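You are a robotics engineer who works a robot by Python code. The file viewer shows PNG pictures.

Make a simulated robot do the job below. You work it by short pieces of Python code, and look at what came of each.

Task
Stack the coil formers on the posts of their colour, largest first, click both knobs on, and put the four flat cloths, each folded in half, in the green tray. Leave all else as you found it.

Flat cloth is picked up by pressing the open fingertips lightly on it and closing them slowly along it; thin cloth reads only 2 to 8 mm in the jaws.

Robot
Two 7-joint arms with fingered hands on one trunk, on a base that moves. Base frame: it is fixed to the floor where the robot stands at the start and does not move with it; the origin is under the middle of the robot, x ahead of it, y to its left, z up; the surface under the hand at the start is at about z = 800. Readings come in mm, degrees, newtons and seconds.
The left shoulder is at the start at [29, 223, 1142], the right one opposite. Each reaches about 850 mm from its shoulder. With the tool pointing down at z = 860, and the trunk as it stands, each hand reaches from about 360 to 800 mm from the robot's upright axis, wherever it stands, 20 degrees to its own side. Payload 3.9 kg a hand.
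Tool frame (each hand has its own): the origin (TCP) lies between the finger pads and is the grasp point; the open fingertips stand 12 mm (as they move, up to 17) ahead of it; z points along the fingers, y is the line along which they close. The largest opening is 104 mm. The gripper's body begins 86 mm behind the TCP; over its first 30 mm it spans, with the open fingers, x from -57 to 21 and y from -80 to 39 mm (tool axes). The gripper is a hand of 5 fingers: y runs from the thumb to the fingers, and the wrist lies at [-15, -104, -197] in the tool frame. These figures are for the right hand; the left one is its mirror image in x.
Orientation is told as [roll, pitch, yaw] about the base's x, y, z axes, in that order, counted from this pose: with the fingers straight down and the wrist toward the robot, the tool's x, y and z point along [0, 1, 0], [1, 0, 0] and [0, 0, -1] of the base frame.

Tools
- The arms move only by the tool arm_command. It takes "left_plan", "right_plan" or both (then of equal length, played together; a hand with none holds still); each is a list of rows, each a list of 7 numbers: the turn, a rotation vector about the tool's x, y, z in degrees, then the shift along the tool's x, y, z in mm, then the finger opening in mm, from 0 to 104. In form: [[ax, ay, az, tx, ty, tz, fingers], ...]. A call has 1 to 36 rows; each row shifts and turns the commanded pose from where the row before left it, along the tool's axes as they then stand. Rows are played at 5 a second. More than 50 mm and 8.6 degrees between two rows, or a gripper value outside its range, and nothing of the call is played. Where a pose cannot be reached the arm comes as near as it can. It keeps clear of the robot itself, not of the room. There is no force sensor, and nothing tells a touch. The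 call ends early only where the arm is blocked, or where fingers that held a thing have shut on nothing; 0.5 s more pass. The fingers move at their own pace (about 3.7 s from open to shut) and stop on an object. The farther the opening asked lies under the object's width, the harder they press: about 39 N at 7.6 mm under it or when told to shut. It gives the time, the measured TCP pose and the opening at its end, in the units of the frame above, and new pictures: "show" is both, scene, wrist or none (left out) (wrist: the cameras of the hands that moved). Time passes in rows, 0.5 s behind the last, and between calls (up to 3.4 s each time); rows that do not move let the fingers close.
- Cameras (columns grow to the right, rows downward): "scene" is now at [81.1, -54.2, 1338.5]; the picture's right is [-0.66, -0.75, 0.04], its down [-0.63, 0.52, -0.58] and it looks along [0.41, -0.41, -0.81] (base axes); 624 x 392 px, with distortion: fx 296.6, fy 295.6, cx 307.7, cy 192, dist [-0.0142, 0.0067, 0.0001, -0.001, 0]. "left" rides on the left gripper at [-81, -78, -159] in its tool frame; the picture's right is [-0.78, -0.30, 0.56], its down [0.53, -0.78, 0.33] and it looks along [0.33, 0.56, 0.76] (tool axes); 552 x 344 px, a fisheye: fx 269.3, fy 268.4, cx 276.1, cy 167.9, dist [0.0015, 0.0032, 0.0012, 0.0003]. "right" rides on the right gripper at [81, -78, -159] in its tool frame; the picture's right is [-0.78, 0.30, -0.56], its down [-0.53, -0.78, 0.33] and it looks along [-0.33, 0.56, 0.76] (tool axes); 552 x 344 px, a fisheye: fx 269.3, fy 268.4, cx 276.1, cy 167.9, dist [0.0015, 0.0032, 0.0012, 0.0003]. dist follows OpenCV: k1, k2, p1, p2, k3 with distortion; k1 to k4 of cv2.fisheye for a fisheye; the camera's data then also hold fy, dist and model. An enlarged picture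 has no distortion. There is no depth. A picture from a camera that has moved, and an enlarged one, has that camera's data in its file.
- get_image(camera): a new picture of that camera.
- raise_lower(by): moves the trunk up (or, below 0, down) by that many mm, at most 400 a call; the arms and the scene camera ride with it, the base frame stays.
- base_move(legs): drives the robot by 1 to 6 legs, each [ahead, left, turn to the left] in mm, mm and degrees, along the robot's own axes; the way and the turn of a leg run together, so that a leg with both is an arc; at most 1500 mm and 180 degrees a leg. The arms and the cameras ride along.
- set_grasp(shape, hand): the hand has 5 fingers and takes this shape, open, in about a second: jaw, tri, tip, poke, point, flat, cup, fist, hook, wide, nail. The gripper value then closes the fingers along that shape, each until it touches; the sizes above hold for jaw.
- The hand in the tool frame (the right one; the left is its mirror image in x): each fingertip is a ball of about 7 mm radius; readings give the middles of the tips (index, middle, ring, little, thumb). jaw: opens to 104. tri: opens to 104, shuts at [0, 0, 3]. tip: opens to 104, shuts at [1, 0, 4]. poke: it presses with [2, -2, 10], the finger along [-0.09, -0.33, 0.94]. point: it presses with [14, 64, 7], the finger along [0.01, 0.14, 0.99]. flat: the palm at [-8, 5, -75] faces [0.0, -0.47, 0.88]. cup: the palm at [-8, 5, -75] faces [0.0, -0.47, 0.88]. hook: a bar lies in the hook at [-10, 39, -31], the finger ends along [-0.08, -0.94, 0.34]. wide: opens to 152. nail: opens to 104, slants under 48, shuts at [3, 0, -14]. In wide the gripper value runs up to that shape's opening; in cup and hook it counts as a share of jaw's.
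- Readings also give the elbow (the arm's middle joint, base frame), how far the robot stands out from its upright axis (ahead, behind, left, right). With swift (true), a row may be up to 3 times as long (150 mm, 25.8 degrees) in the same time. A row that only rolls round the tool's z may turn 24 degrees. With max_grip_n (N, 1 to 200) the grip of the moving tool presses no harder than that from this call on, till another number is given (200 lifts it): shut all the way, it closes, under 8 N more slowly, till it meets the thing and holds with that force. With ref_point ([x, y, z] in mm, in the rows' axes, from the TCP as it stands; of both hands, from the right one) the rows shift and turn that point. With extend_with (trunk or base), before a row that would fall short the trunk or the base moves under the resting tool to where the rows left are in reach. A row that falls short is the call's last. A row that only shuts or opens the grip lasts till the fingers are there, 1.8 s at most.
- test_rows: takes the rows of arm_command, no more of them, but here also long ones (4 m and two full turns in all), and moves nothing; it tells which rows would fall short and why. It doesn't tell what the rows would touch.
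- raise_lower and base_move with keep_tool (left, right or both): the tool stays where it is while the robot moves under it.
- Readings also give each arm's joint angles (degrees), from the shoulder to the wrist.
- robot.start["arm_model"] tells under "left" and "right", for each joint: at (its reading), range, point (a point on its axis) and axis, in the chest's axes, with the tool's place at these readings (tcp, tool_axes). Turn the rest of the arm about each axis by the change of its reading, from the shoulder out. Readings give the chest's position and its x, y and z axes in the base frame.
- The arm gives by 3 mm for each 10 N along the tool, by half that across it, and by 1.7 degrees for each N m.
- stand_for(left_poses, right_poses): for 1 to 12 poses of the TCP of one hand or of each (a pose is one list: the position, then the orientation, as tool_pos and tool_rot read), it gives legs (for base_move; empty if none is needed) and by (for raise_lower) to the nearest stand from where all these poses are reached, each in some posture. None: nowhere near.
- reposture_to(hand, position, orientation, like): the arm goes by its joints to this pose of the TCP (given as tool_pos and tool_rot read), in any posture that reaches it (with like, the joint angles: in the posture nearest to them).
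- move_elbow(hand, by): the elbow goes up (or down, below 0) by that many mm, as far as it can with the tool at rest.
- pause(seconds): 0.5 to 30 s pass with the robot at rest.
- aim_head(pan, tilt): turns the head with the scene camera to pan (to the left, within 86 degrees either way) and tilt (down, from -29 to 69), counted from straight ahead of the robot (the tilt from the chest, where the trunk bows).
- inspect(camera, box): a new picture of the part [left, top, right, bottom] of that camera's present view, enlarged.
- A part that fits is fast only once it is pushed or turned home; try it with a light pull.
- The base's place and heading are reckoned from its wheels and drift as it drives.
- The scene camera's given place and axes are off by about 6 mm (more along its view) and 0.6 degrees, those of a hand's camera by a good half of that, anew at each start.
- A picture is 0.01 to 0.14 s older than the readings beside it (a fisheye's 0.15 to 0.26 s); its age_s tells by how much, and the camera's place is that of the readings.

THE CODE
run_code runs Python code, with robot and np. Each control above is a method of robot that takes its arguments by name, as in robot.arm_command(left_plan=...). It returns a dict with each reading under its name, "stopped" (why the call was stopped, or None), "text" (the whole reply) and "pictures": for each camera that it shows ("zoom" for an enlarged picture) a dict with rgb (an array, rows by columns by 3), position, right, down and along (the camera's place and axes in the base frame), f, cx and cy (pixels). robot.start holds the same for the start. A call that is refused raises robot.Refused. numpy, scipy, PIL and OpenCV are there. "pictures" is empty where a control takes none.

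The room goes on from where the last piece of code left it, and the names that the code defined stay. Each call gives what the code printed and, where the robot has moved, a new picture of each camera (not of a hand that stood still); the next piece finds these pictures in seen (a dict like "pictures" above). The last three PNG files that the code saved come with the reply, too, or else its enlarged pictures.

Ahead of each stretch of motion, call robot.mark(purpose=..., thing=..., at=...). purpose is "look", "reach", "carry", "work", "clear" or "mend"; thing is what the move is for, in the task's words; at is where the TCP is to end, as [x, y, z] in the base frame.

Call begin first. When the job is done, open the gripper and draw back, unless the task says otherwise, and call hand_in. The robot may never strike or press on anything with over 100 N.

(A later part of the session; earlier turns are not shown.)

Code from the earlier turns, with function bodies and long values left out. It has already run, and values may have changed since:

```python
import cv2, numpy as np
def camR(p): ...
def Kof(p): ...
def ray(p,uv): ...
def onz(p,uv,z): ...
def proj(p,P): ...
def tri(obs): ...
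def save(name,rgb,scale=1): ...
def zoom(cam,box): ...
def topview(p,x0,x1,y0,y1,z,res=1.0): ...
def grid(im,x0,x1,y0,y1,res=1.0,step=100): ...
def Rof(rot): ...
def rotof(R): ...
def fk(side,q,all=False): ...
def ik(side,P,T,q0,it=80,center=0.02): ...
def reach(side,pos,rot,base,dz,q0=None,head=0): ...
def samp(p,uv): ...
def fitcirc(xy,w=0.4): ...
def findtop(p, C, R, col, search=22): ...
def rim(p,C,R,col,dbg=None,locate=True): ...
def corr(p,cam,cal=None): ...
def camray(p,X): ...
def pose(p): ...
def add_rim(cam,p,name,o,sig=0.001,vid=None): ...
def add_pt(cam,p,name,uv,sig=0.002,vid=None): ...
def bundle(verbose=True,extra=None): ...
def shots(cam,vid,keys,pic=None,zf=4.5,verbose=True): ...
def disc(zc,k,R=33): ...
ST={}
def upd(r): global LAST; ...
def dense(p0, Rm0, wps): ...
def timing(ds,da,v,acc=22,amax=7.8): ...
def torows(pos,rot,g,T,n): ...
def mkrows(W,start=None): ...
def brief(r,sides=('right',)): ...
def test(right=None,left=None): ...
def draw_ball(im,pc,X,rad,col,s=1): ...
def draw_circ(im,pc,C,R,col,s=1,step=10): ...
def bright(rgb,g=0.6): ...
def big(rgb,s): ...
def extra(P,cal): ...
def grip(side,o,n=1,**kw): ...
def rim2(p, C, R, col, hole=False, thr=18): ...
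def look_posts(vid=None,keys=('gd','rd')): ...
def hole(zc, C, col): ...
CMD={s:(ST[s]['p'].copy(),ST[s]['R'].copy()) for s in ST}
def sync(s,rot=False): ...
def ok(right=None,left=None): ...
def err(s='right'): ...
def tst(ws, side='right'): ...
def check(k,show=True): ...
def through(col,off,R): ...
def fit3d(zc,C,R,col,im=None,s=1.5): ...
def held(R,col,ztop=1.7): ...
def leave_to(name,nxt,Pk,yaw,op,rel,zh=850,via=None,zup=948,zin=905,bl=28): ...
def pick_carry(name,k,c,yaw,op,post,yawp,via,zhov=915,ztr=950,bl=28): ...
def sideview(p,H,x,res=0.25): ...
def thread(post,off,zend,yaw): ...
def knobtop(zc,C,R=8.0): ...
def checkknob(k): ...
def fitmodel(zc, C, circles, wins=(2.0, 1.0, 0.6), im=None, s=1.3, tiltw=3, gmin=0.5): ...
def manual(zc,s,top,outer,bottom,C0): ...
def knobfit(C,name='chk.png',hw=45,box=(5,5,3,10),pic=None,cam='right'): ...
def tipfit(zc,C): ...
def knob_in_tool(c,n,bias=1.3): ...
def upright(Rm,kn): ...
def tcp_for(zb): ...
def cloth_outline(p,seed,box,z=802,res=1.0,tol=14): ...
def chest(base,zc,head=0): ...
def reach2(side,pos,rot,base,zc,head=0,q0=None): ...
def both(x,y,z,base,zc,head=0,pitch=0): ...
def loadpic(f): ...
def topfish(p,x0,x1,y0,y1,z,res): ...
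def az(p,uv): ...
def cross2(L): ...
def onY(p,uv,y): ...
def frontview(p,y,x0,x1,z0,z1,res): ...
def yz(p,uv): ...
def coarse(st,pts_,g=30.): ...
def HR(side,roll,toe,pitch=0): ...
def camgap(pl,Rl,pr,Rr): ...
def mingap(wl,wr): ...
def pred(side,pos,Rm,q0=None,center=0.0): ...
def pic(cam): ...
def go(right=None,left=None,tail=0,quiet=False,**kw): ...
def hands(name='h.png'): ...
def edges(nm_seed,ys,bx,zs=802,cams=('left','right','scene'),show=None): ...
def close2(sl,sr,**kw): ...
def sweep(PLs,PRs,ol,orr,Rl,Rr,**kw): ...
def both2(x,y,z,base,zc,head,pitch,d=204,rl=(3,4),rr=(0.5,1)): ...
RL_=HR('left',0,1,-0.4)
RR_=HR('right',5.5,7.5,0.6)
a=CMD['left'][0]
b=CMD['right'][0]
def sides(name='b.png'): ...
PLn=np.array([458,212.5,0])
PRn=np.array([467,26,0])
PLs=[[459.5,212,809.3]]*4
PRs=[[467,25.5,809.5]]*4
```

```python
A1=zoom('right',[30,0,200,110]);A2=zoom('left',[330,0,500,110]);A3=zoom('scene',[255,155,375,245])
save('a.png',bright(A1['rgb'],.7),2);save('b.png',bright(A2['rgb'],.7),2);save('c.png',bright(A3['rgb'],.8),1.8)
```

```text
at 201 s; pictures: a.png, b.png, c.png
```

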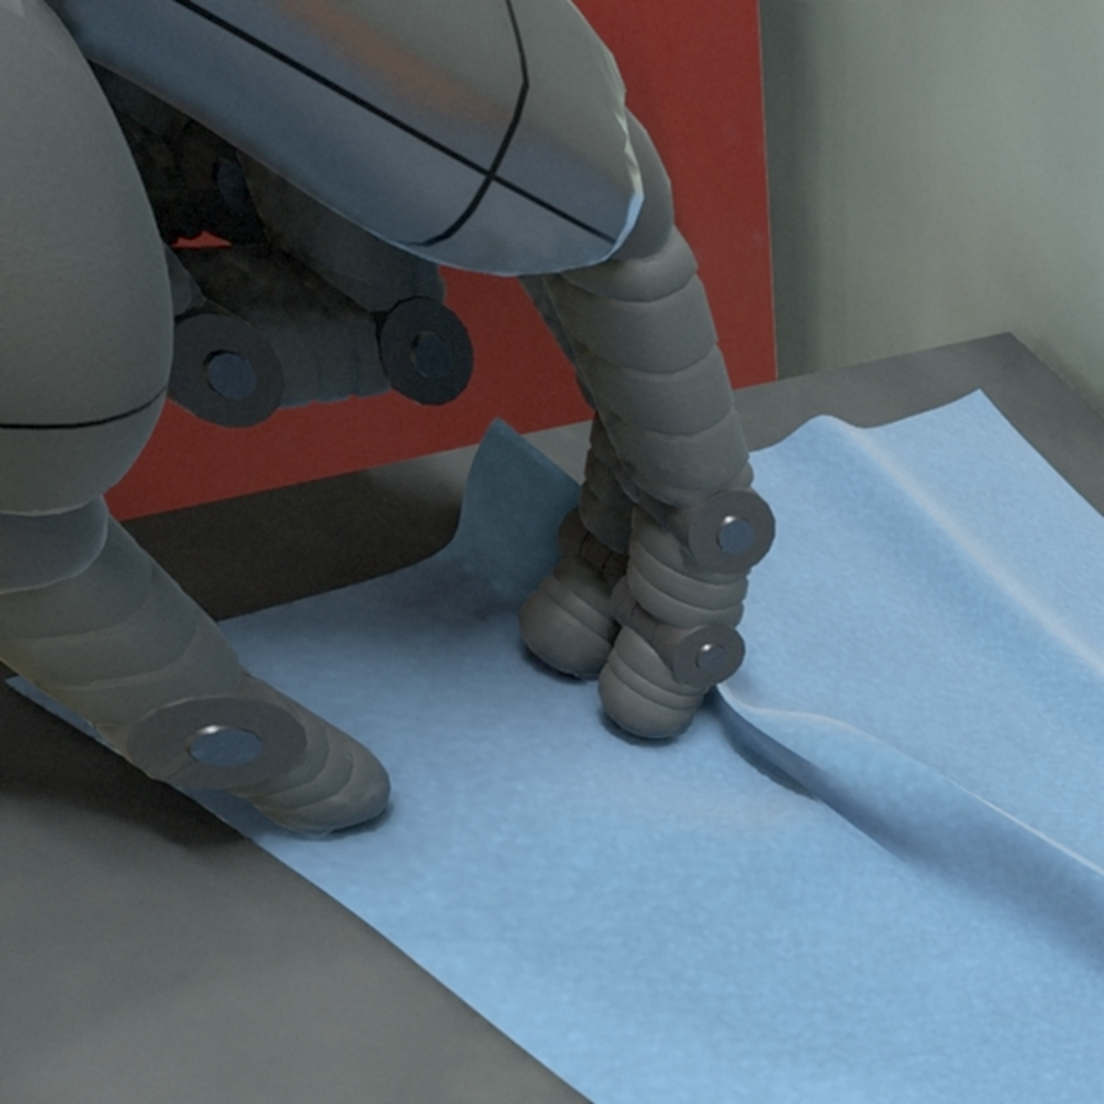

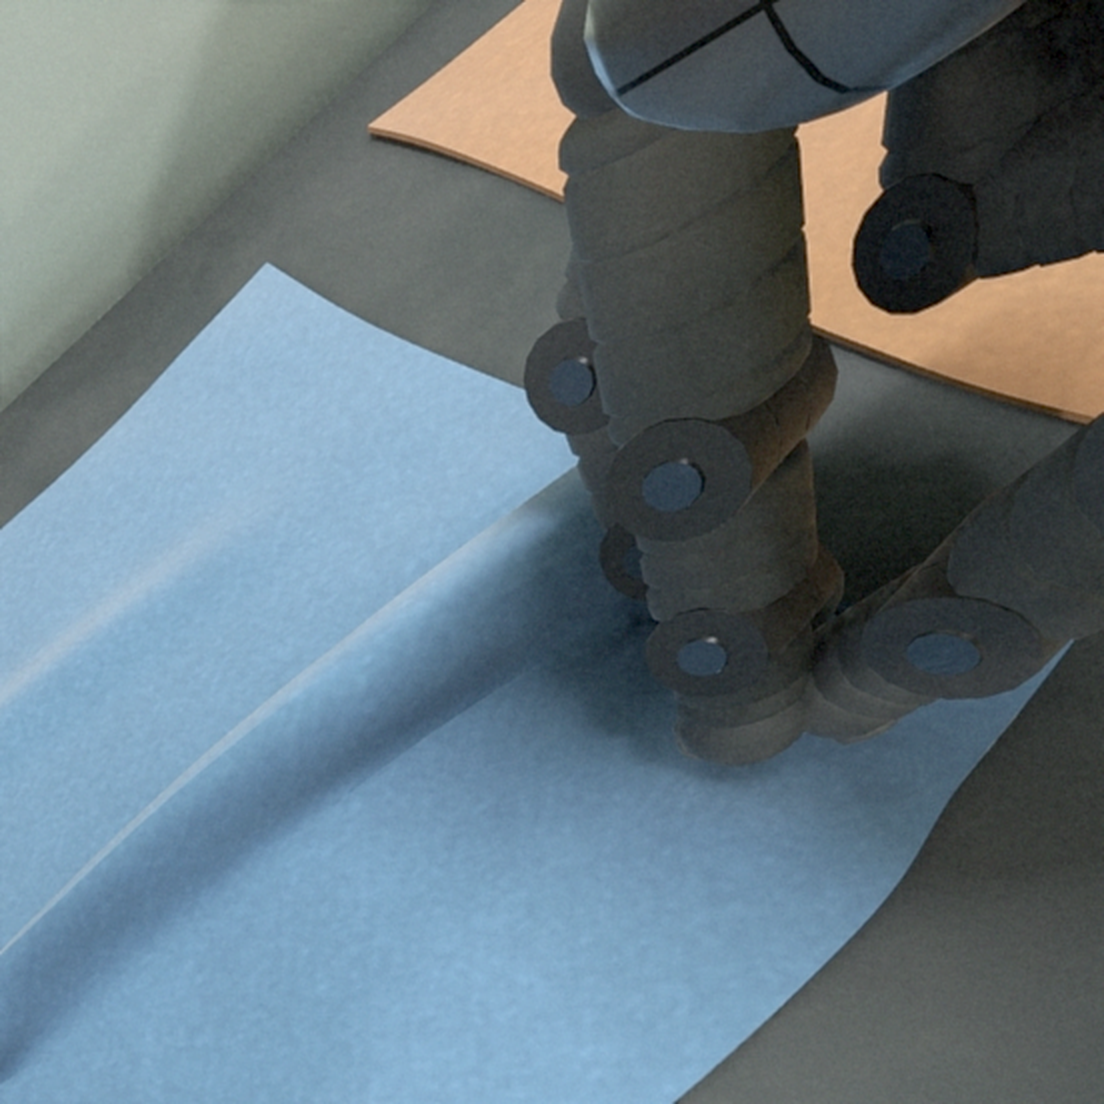

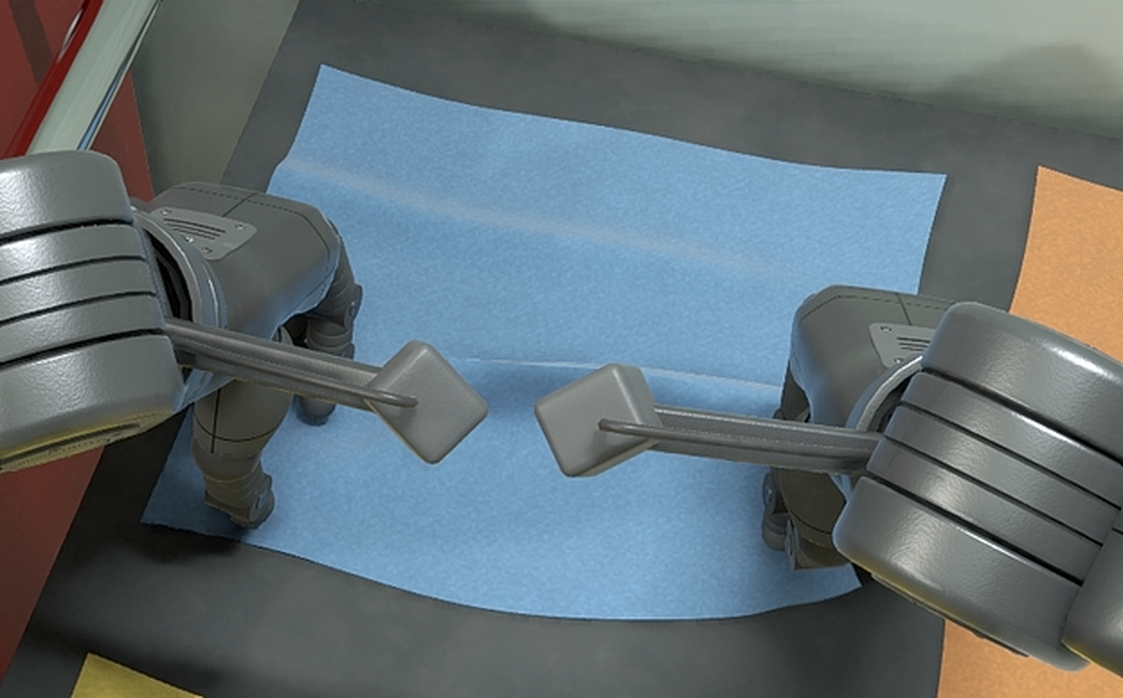

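```python
r=grip('left',0,n=1,max_grip_n=30);print(err('left'))
A1=zoom('right',[0,10,150,130]);A2=zoom('left',[215,140,365,300]);save('a.png',np.hstack([bright(A1['rgb'],.7),bright(A2['rgb'],.7)]),1.3)
```

```text
t 201.5 stopped: None
  left [458.1, 210.6, 812.3] [0.0, 0.0, -1.3] open 33.6 q [38.3, 44.6, -67.5, 97.2, 20.7, -56.4, 60.8] elbow [150.0, 439.0, 1082.0] 
   tips [[-7.7, 23.1, 3.7], [8.7, 24.1, 4.3], [25.1, -6.7, -56.1], [35.9, -8.9, -62.0], [0.0, -25.5, 3.0]]
  !! ["left joints allow a turn about the tool's z of: [40.0, -160.0]"]
[-1.4 -1.4  3. ]
at 202 s; pictures: scene, a.png
```

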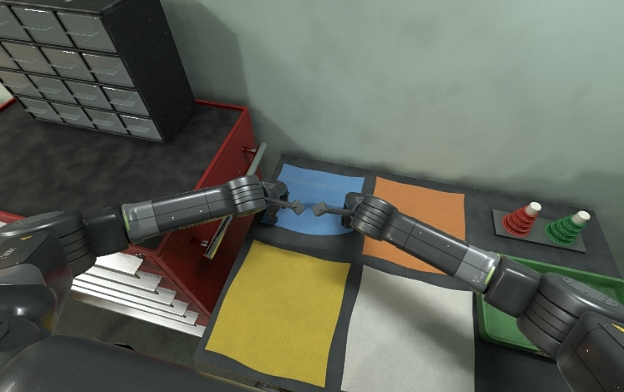

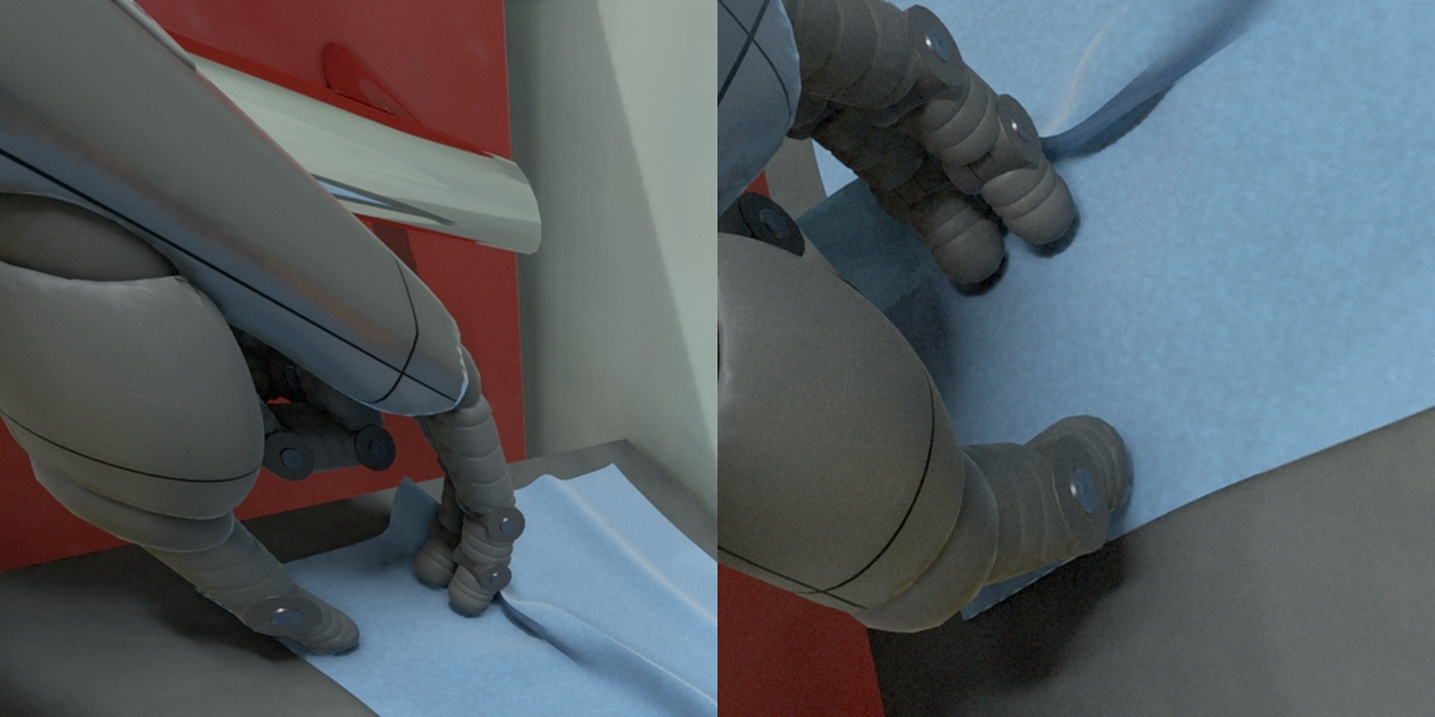

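```python
P=CMD['left'][0].copy()
rows=[[0,0,0,0,0,-1.0,0],[0,0,0,0,0,-0.9,0]]+[[0]*6+[0]]*5
r=upd(robot.arm_command(left_plan=rows));CMD['left']=(P+[0,0,1.9],CMD['left'][1]);brief(r,['left']);print(err('left'))
A1=zoom('right',[0,10,150,130]);A2=zoom('left',[215,140,365,300]);save('a.png',np.hstack([bright(A1['rgb'],.7),bright(A2['rgb'],.7)]),1.3)
```

```text
t 203.5 stopped: None
  left [459.5, 211.0, 812.7] [0.0, -0.3, -1.2] open 32.5 q [38.2, 44.6, -67.3, 97.3, 20.2, -56.3, 61.1] elbow [150.0, 439.0, 1082.0] 
   tips [[-9.0, 24.0, 3.7], [8.7, 24.1, 4.3], [25.1, -6.7, -56.1], [35.9, -8.9, -62.0], [-1.2, -23.2, 3.0]]
  !! ["left joints allow a turn about the tool's z of: [40.0, -160.0]"]
[ 0.  -1.   1.5]
at 203 s; pictures: scene, a.png
```

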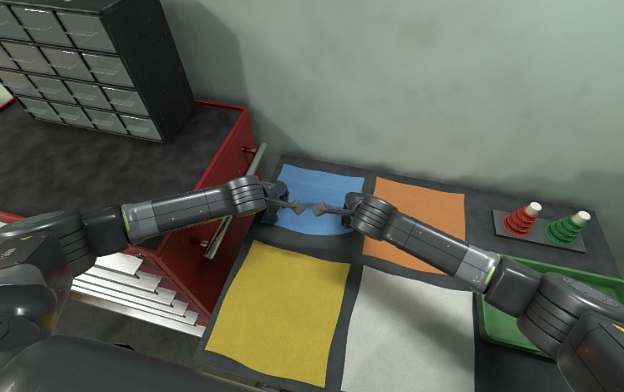

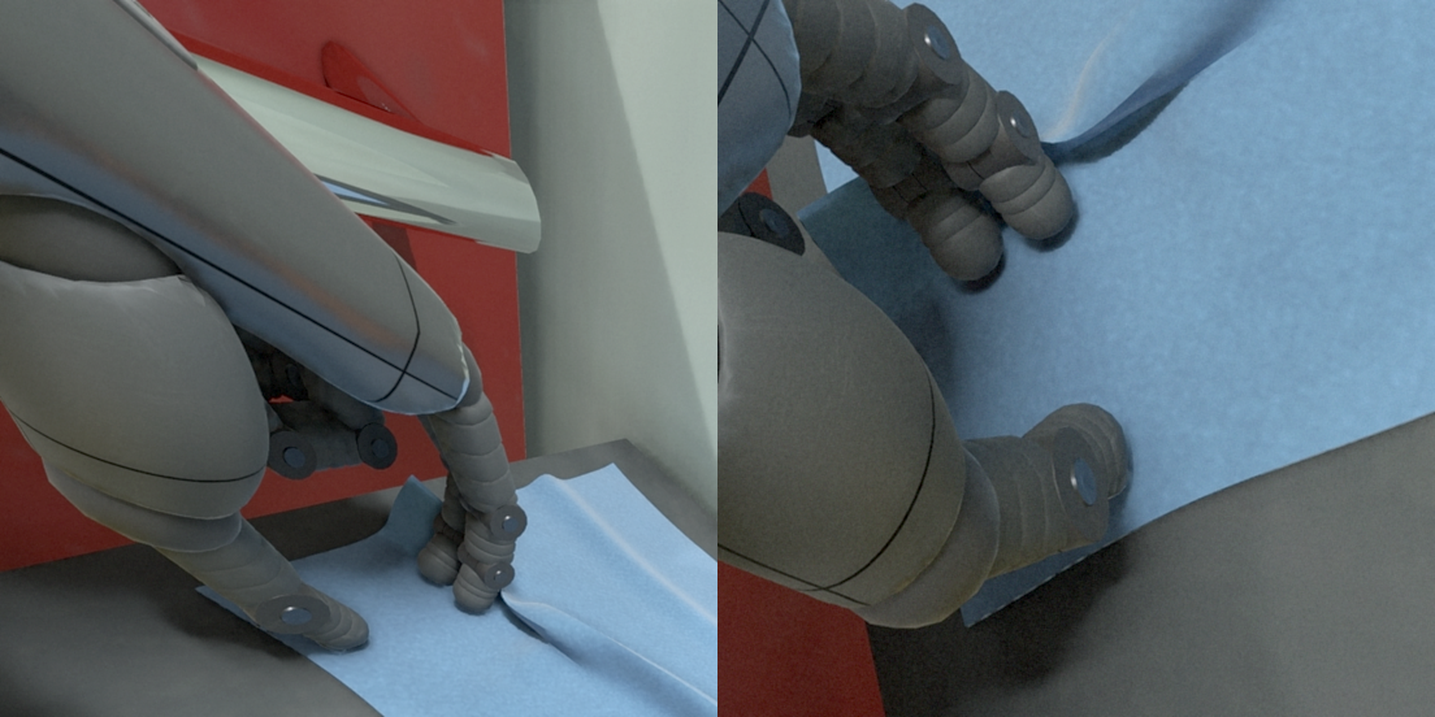

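```python
rows=[[0]*6+[o] for o in(36,32,29,26,23,20,17,14)]
r=upd(robot.arm_command(left_plan=rows));brief(r,['left']);print(err('left'))
A1=zoom('right',[0,10,150,130]);A2=zoom('left',[215,140,365,300]);save('a.png',np.hstack([bright(A1['rgb'],.7),bright(A2['rgb'],.7)]),1.3)
```

```text
t 206.6 stopped: None
  left [459.4, 212.1, 812.3] [0.1, -0.2, -1.1] open 13.7 q [38.2, 44.7, -67.3, 97.3, 20.3, -56.3, 61.0] elbow [149.0, 440.0, 1082.0] 
   tips [[-7.7, 12.5, 3.7], [9.0, 13.4, 3.8], [24.0, -7.2, -55.1], [37.8, -8.0, -61.1], [-0.4, -13.3, 3.4]]
  !! ["left joints allow a turn about the tool's z of: [40.0, -160.0]"]
[-0.1  0.1  1.1]
at 207 s; pictures: scene, left, a.png
```

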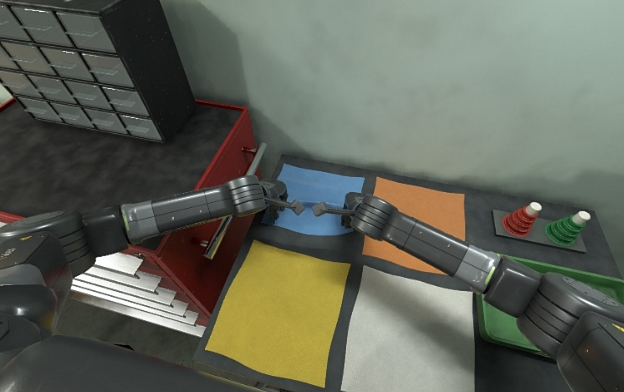

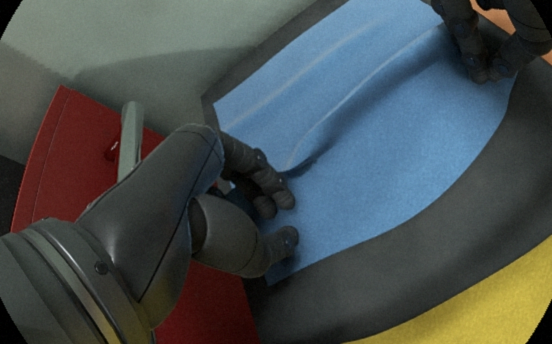

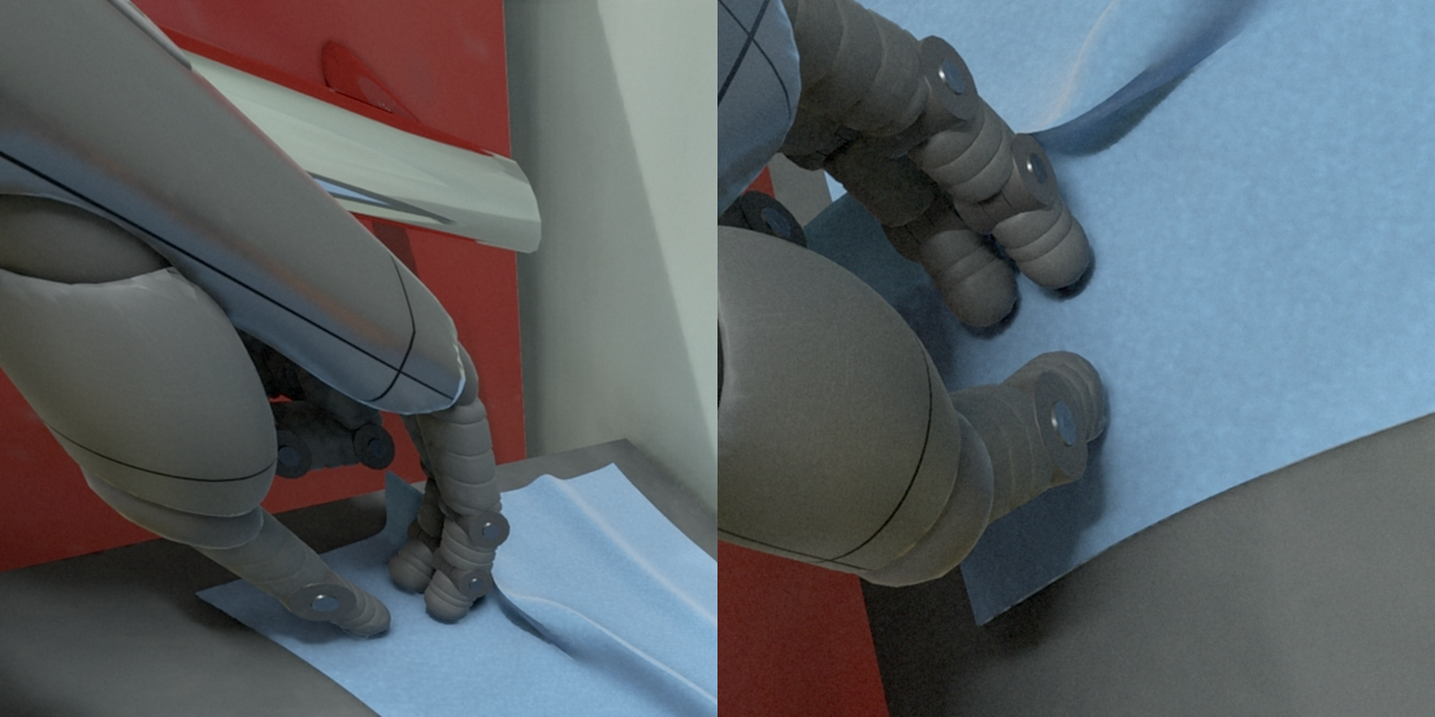

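```python
import inspect as _ins
p=pic('scene');save('s.png',bright(p['rgb'],.8),2)
edges(None,None,(380,670,-20,290))
sides()
print(LAST['text'])
```

```text
t: 206.6
left_tool_pos: [459.4, 212.1, 812.3]
left_tool_rot: [0.1, -0.2, -1.1]
left_opening: 13.7
left_shape: tri
left_fingertips: [[-7.7, 12.5, 3.7], [9.0, 13.4, 3.8], [24.0, -7.2, -55.1], [37.8, -8.0, -61.1], [-0.4, -13.3, 3.4]]
left_joint angles: [38.2, 44.7, -67.3, 97.3, 20.3, -56.3, 61.0]
left_elbow: [149.0, 440.0, 1082.0]
right_tool_pos: [468.4, 26.2, 810.8]
right_tool_rot: [5.8, -0.3, 7.7]
right_opening: 5.7
right_shape: tri
right_fingertips: [[7.0, -1.4, 2.9], [-8.9, 9.9, 1.5], [-24.6, -5.8, -65.9], [-36.9, -6.2, -70.4], [-0.8, -6.1, 0.5]]
right_joint angles: [48.1, 15.0, -79.9, 81.9, 17.4, -60.7, 71.0]
right_elbow: [232.0, -289.0, 1058.0]
left joints allow a turn about the tool's z of: [40.0, -160.0]
trunk travel left (down, up): [-384.0, 7.0]
robot x, y, heading: [-19.7, -3.4, -0.2]
stands out: [540.0, 310.0, 520.0, 360.0]
chest position: [-48.5, 0.6, 1270.0]
chest axes: [[1.0, -0.0003, -0.0009], [0.0003, 1.0, -0.0008], [0.0009, 0.0008, 1.0]]
head pan, tilt: [13.9, 52.0]
at 207 s; pictures: s.png, a.png, b.png
```

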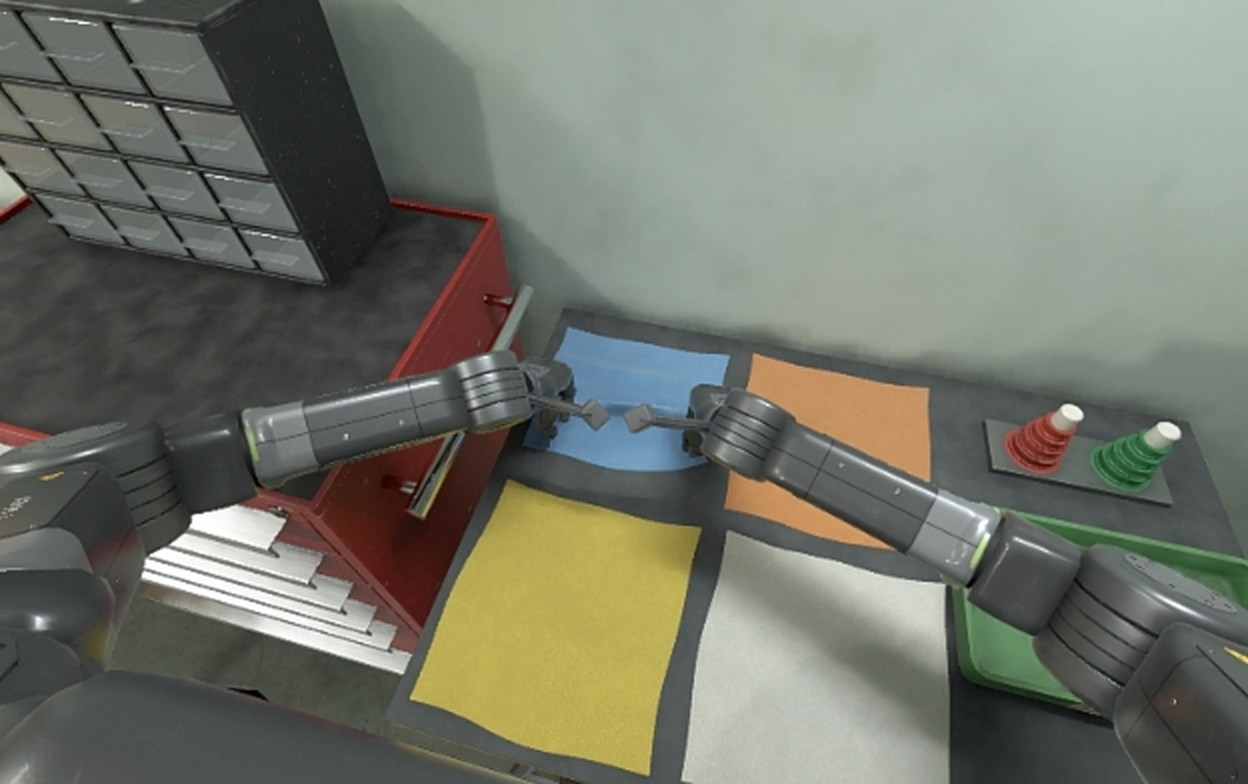

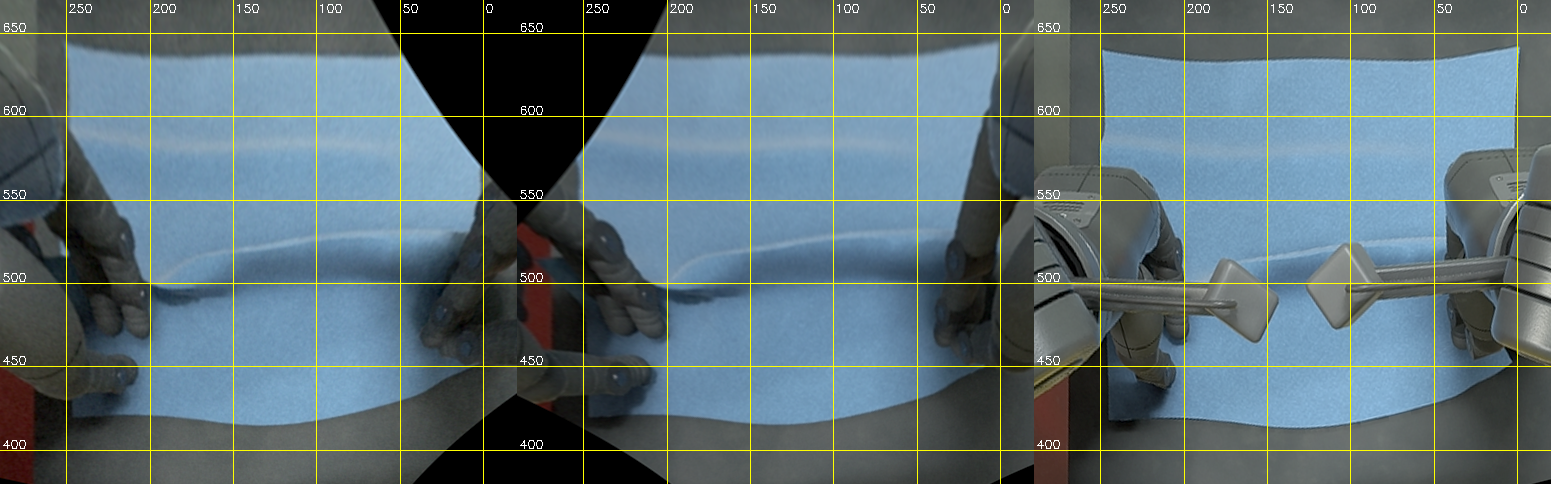

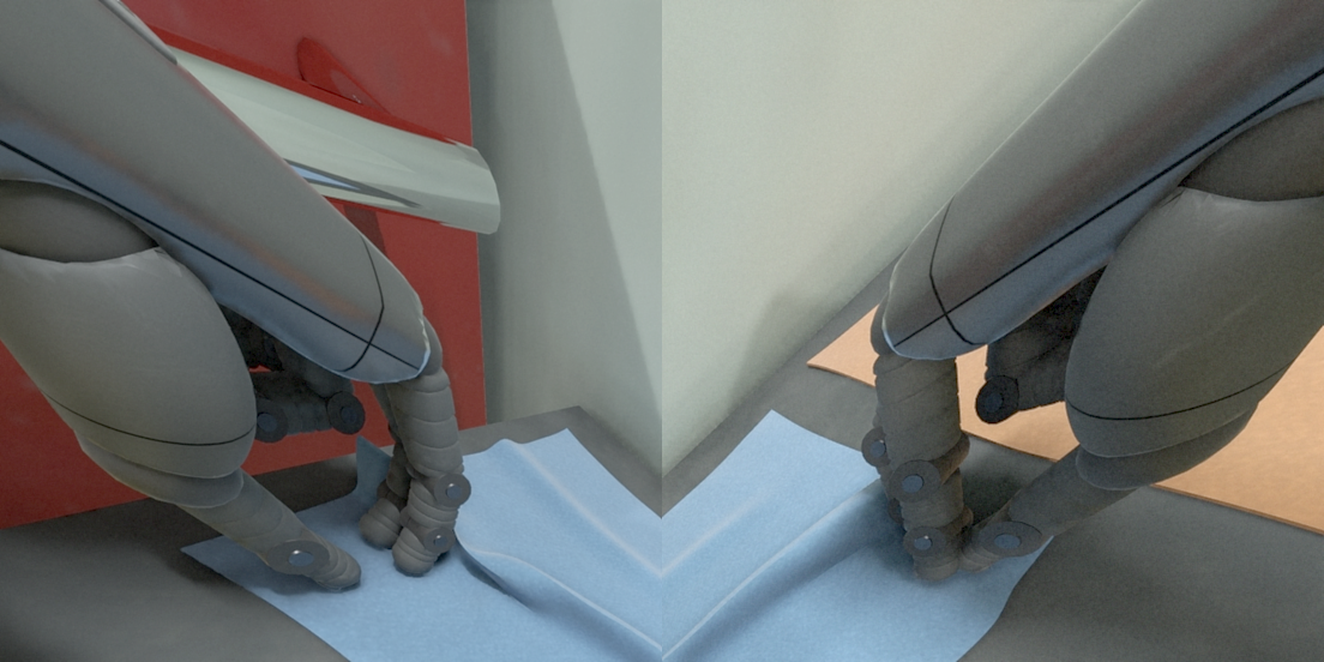

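```python
print(CMD['left'][0],CMD['right'][0])
pl0=CMD['left'][0].copy();pr0=CMD['right'][0].copy()
n=9
s=[0.04,0.12,0.24,0.38,0.53,0.68,0.82,0.93,1.0]
PL=[np.array([pl0[0]-42*t,212,810.5]) for t in s];PR=[np.array([pr0[0]-66*t,26,810.0]) for t in s]
print([round(camgap(a,RL_,b,RR_)) for a,b in zip(PL,PR)])
print(ok(left=[(PL[-1],RL_,14,10,0)],right=[(PR[-1],RR_,0,10,0)]))
robot.mark(purpose='mend',thing='blue cloth',at=[float(v) for v in PR[-1]])
sweep(PL,PR,[14]*n,[0]*n,RL_,RR_)
edges(None,None,(350,670,-20,290))
sides()
```

```text
[459.5 212.  811.2] [467.   25.5 809.5]
[47, 47, 47, 47, 48, 49, 50, 51, 52]
True
t 209.0 stopped: None
  left [419.5, 212.0, 812.2] [0.0, -0.5, -1.0] open 13.7 q [33.5, 48.3, -66.8, 105.4, 15.7, -58.7, 65.4] elbow [125.0, 455.0, 1081.0] 
   tips [[-9.4, 13.8, 4.0], [8.8, 12.2, 3.0], [24.0, -7.2, -55.1], [37.8, -8.0, -61.1], [-0.3, -13.2, 2.5]]
  right [404.5, 26.1, 810.5] [5.7, -0.5, 7.6] open 5.2 q [43.3, 18.6, -82.0, 94.9, 10.7, -68.4, 77.2] elbow [210.0, -309.0, 1042.0] 
   tips [[7.0, -1.4, 2.9], [-8.0, 9.6, 0.9], [-24.6, -5.8, -65.9], [-36.9, -6.2, -70.4], [-2.4, -3.4, 0.4]]
  !! ["left joints allow a turn about the tool's z of: [40.0, -130.0]", "right joints allow a turn about the tool's z of: [90.0, -60.0]"]
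err [2.  0.  1.7] [3.5 0.1 0.5]
at 209 s; pictures: scene, right, left, a.png, b.png
```

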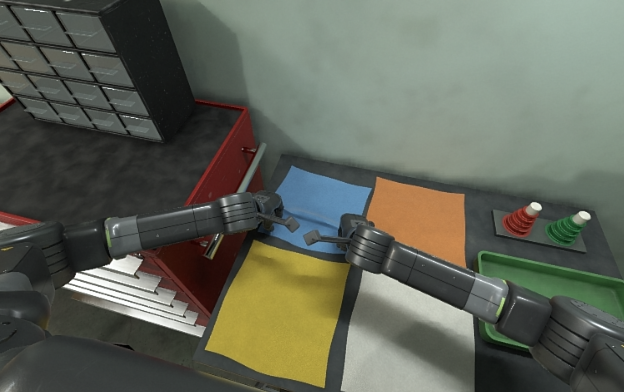

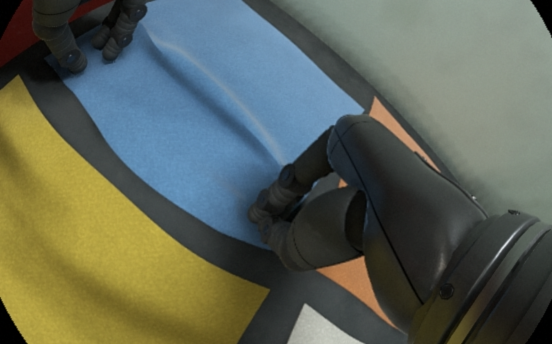

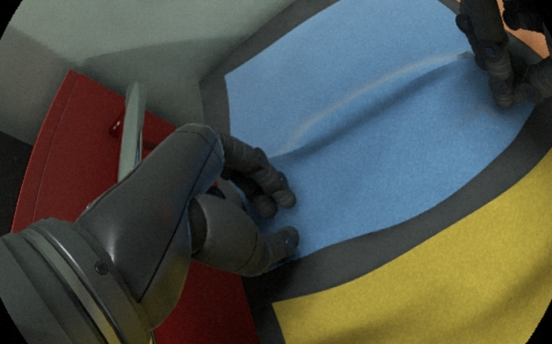

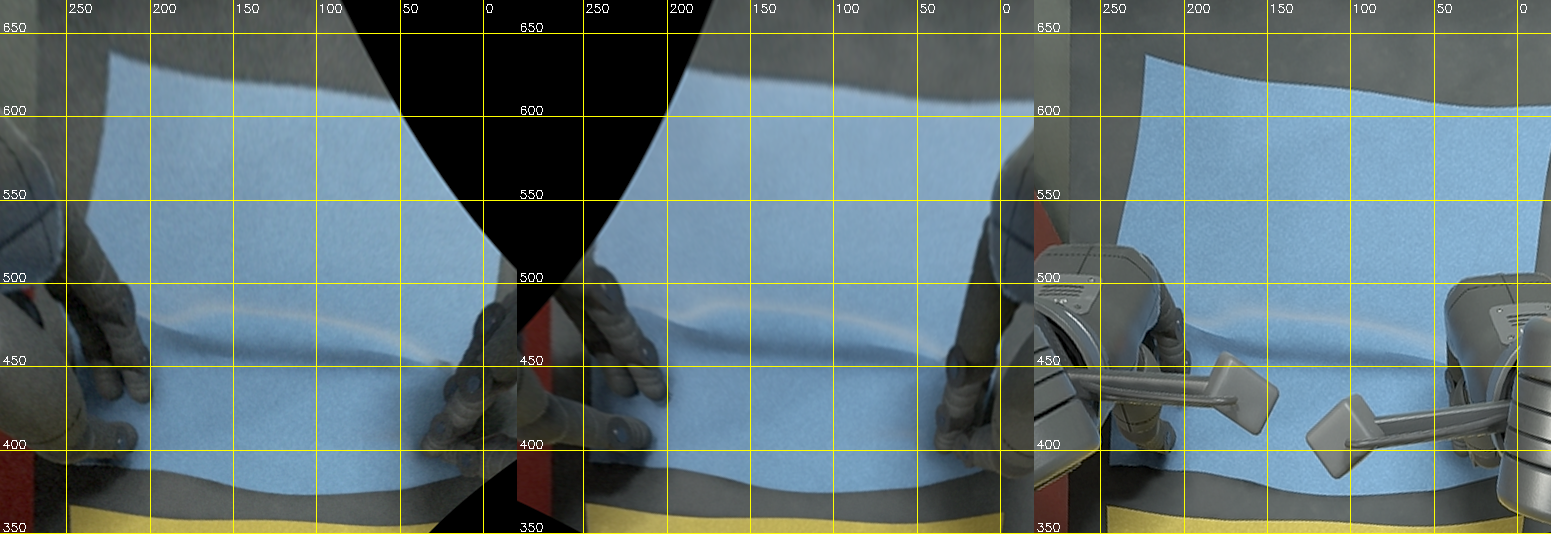

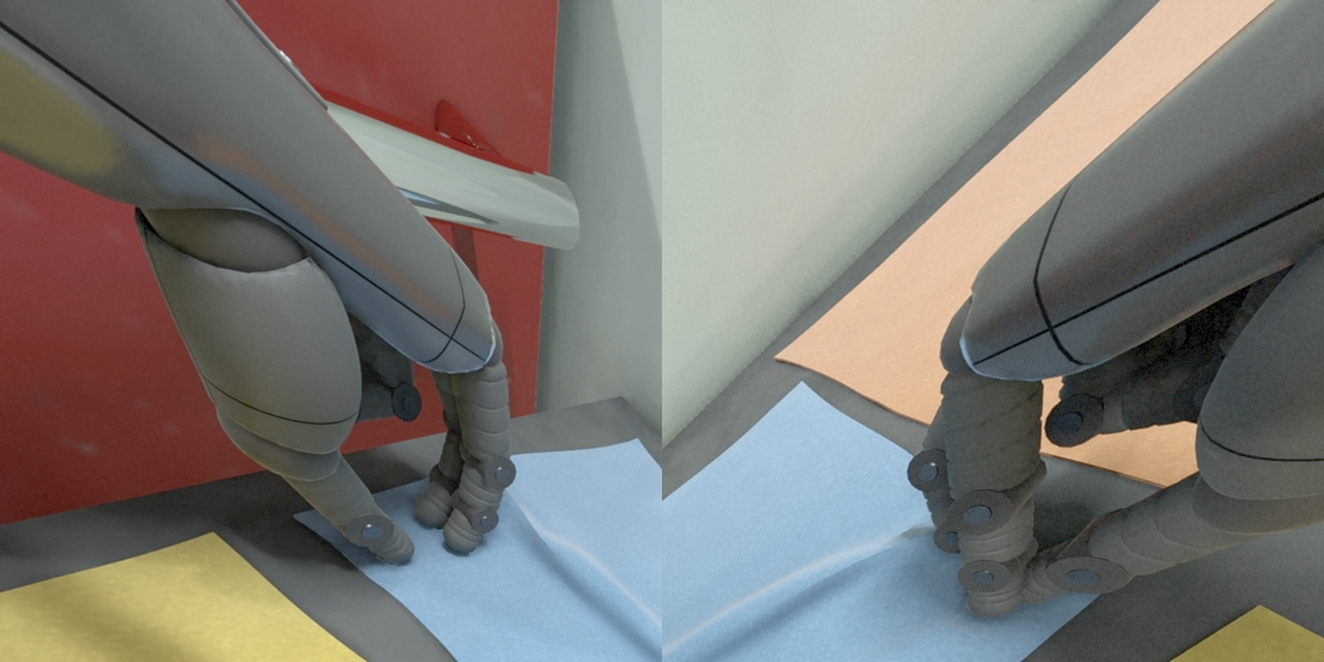

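```python
wl=[((424,212,834),RL_,24,12,1),((472,211,846),RL_,46,16,0)]
wr=[((408,26,834),RR_,20,12,1),((452,24,846),RR_,46,16,0)]
print(ok(left=wl,right=wr),mingap(wl,wr))
robot.mark(purpose='mend',thing='blue cloth',at=[452,24,846])
go(left=wl,right=wr,max_grip_n=30)
edges(None,None,(350,670,-40,290))
sides()
```

```text
True 51.778351912767675
right err [ 1.5 -0.3 -1.6] left err [-0.4  0.2 -2.8] rows 6 t 210.6 stopped: None
  right [453.5, 23.7, 844.4] [5.7, 0.0, 7.6] open 45.1 q [48.5, 17.3, -78.0, 90.4, 18.4, -67.6, 70.9] elbow [232.0, -302.0, 1063.0] 
   tips [[9.1, 30.4, 3.4], [-8.5, 29.4, 3.9], [-25.7, -7.5, -55.5], [-36.5, -8.7, -62.6], [0.3, -30.5, 2.6]]
  left [471.6, 211.2, 843.2] [0.1, 0.1, -1.1] open 44.1 q [41.4, 45.1, -66.1, 99.1, 24.5, -59.9, 58.6] elbow [159.0, 442.0, 1093.0] 
   tips [[-7.7, 29.9, 3.6], [9.4, 30.0, 4.2], [24.0, -7.2, -55.1], [37.8, -8.0, -61.1], [0.4, -30.7, 2.8]]
  !! ["left joints allow a turn about the tool's z of: [190.0, -150.0]", "right joints allow a turn about the tool's z of: [100.0, -50.0]"]
at 211 s; pictures: scene, right, left, a.png, b.png
```

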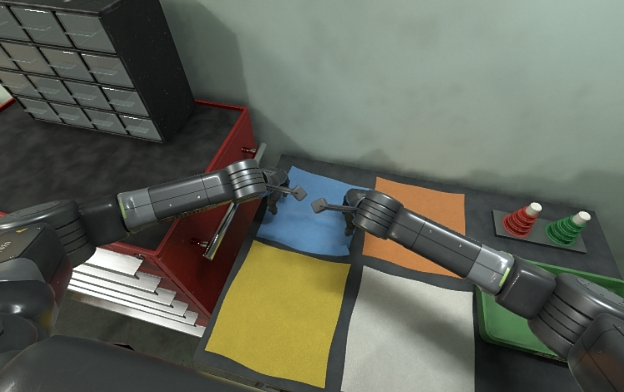

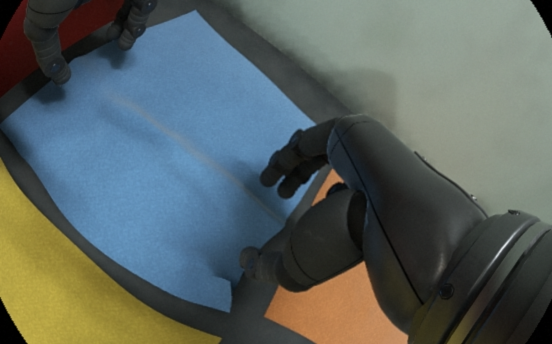

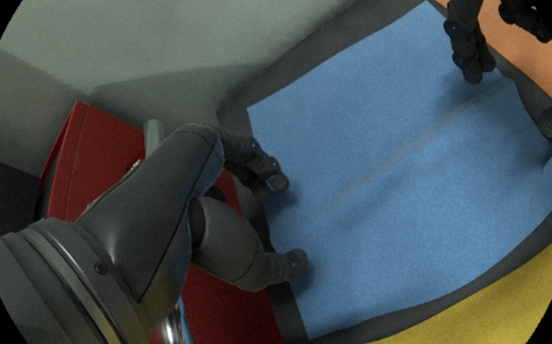

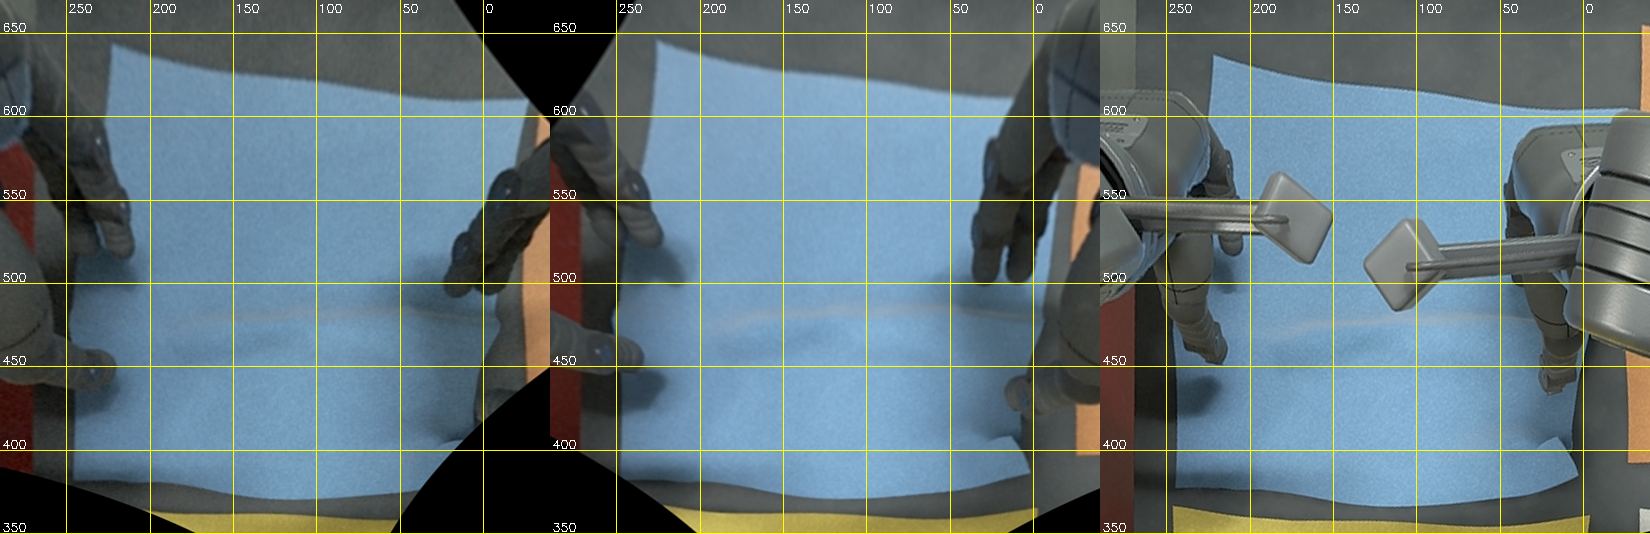

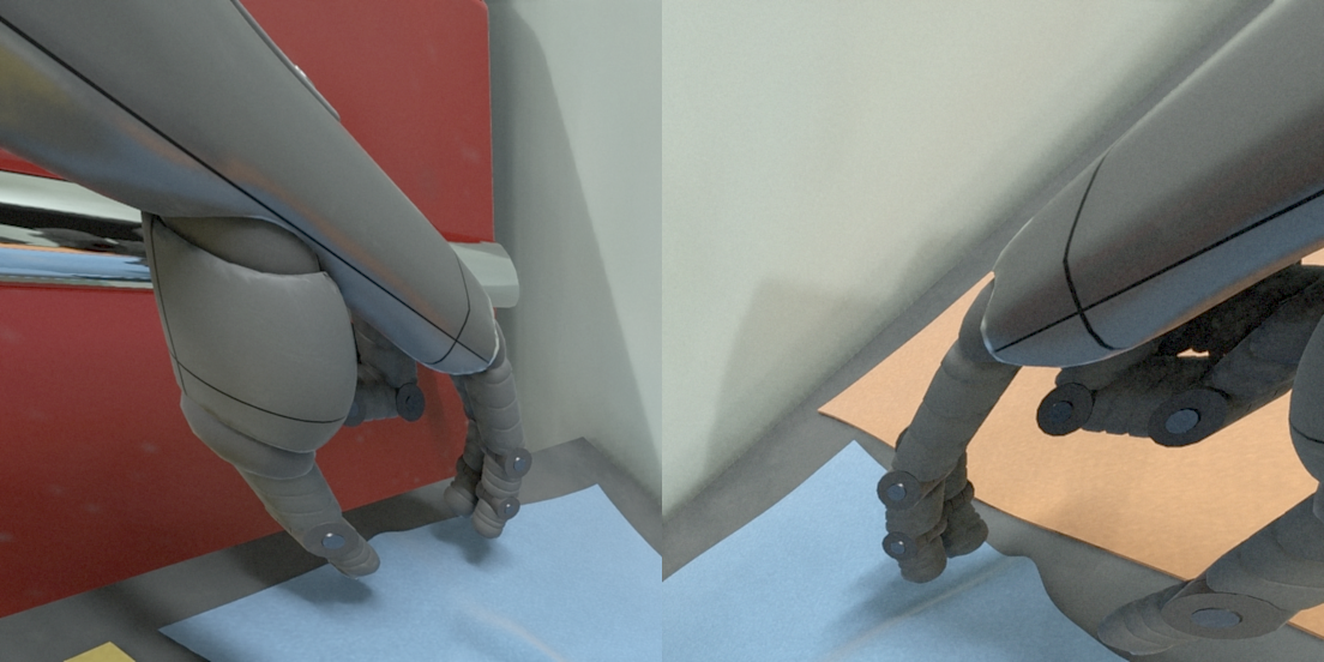

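```python
a=zoom('right',[170,200,310,330]);b=zoom('left',[452,60,552,200])
p=pic('scene');uv=proj(p,np.array([[350,60,802],[520,-30,802],[350,-30,802],[520,60,802]],float))
c=zoom('scene',[uv[:,0].min()-10,uv[:,1].min()-10,uv[:,0].max()+10,uv[:,1].max()+10])
ims=[bright(x['rgb'],.7) for x in(a,b,c)]
ims=[cv2.resize(i,(int(i.shape[1]*600/i.shape[0]),600),interpolation=cv2.INTER_CUBIC) for i in ims]
save('a.png',np.hstack(ims))
```

```text
at 211 s; pictures: none, as the robot has not moved
```

View /tmp/a.png

```text
The path /tmp/a.png does not exist. Please provide a valid path.
```

```python
import os
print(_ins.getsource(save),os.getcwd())
save('c.png',np.hstack(ims))
```

```text
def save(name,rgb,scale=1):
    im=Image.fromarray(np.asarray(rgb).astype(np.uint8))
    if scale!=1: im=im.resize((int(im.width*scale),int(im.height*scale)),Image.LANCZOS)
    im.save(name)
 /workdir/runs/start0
at 211 s; pictures: none, as the robot has not moved
```

```python
print([i.shape for i in ims],[(f,os.path.getsize(f)) for f in os.listdir('.') if f.endswith('.png')])
save('d.png',np.hstack(ims),0.8)
```

```text
[(600, 600, 3), (600, 600, 3), (600, 964, 3)] [('chk.png', 503433), ('thr.png', 452945), ('a.png', 1450980), ('top.png', 783291), ('c.png', 1450980), ('s.png', 820837), ('h.png', 749722), ('s2.png', 818374), ('held.png', 491248), ('b.png', 1022434)]
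at 211 s; pictures: d.png
```

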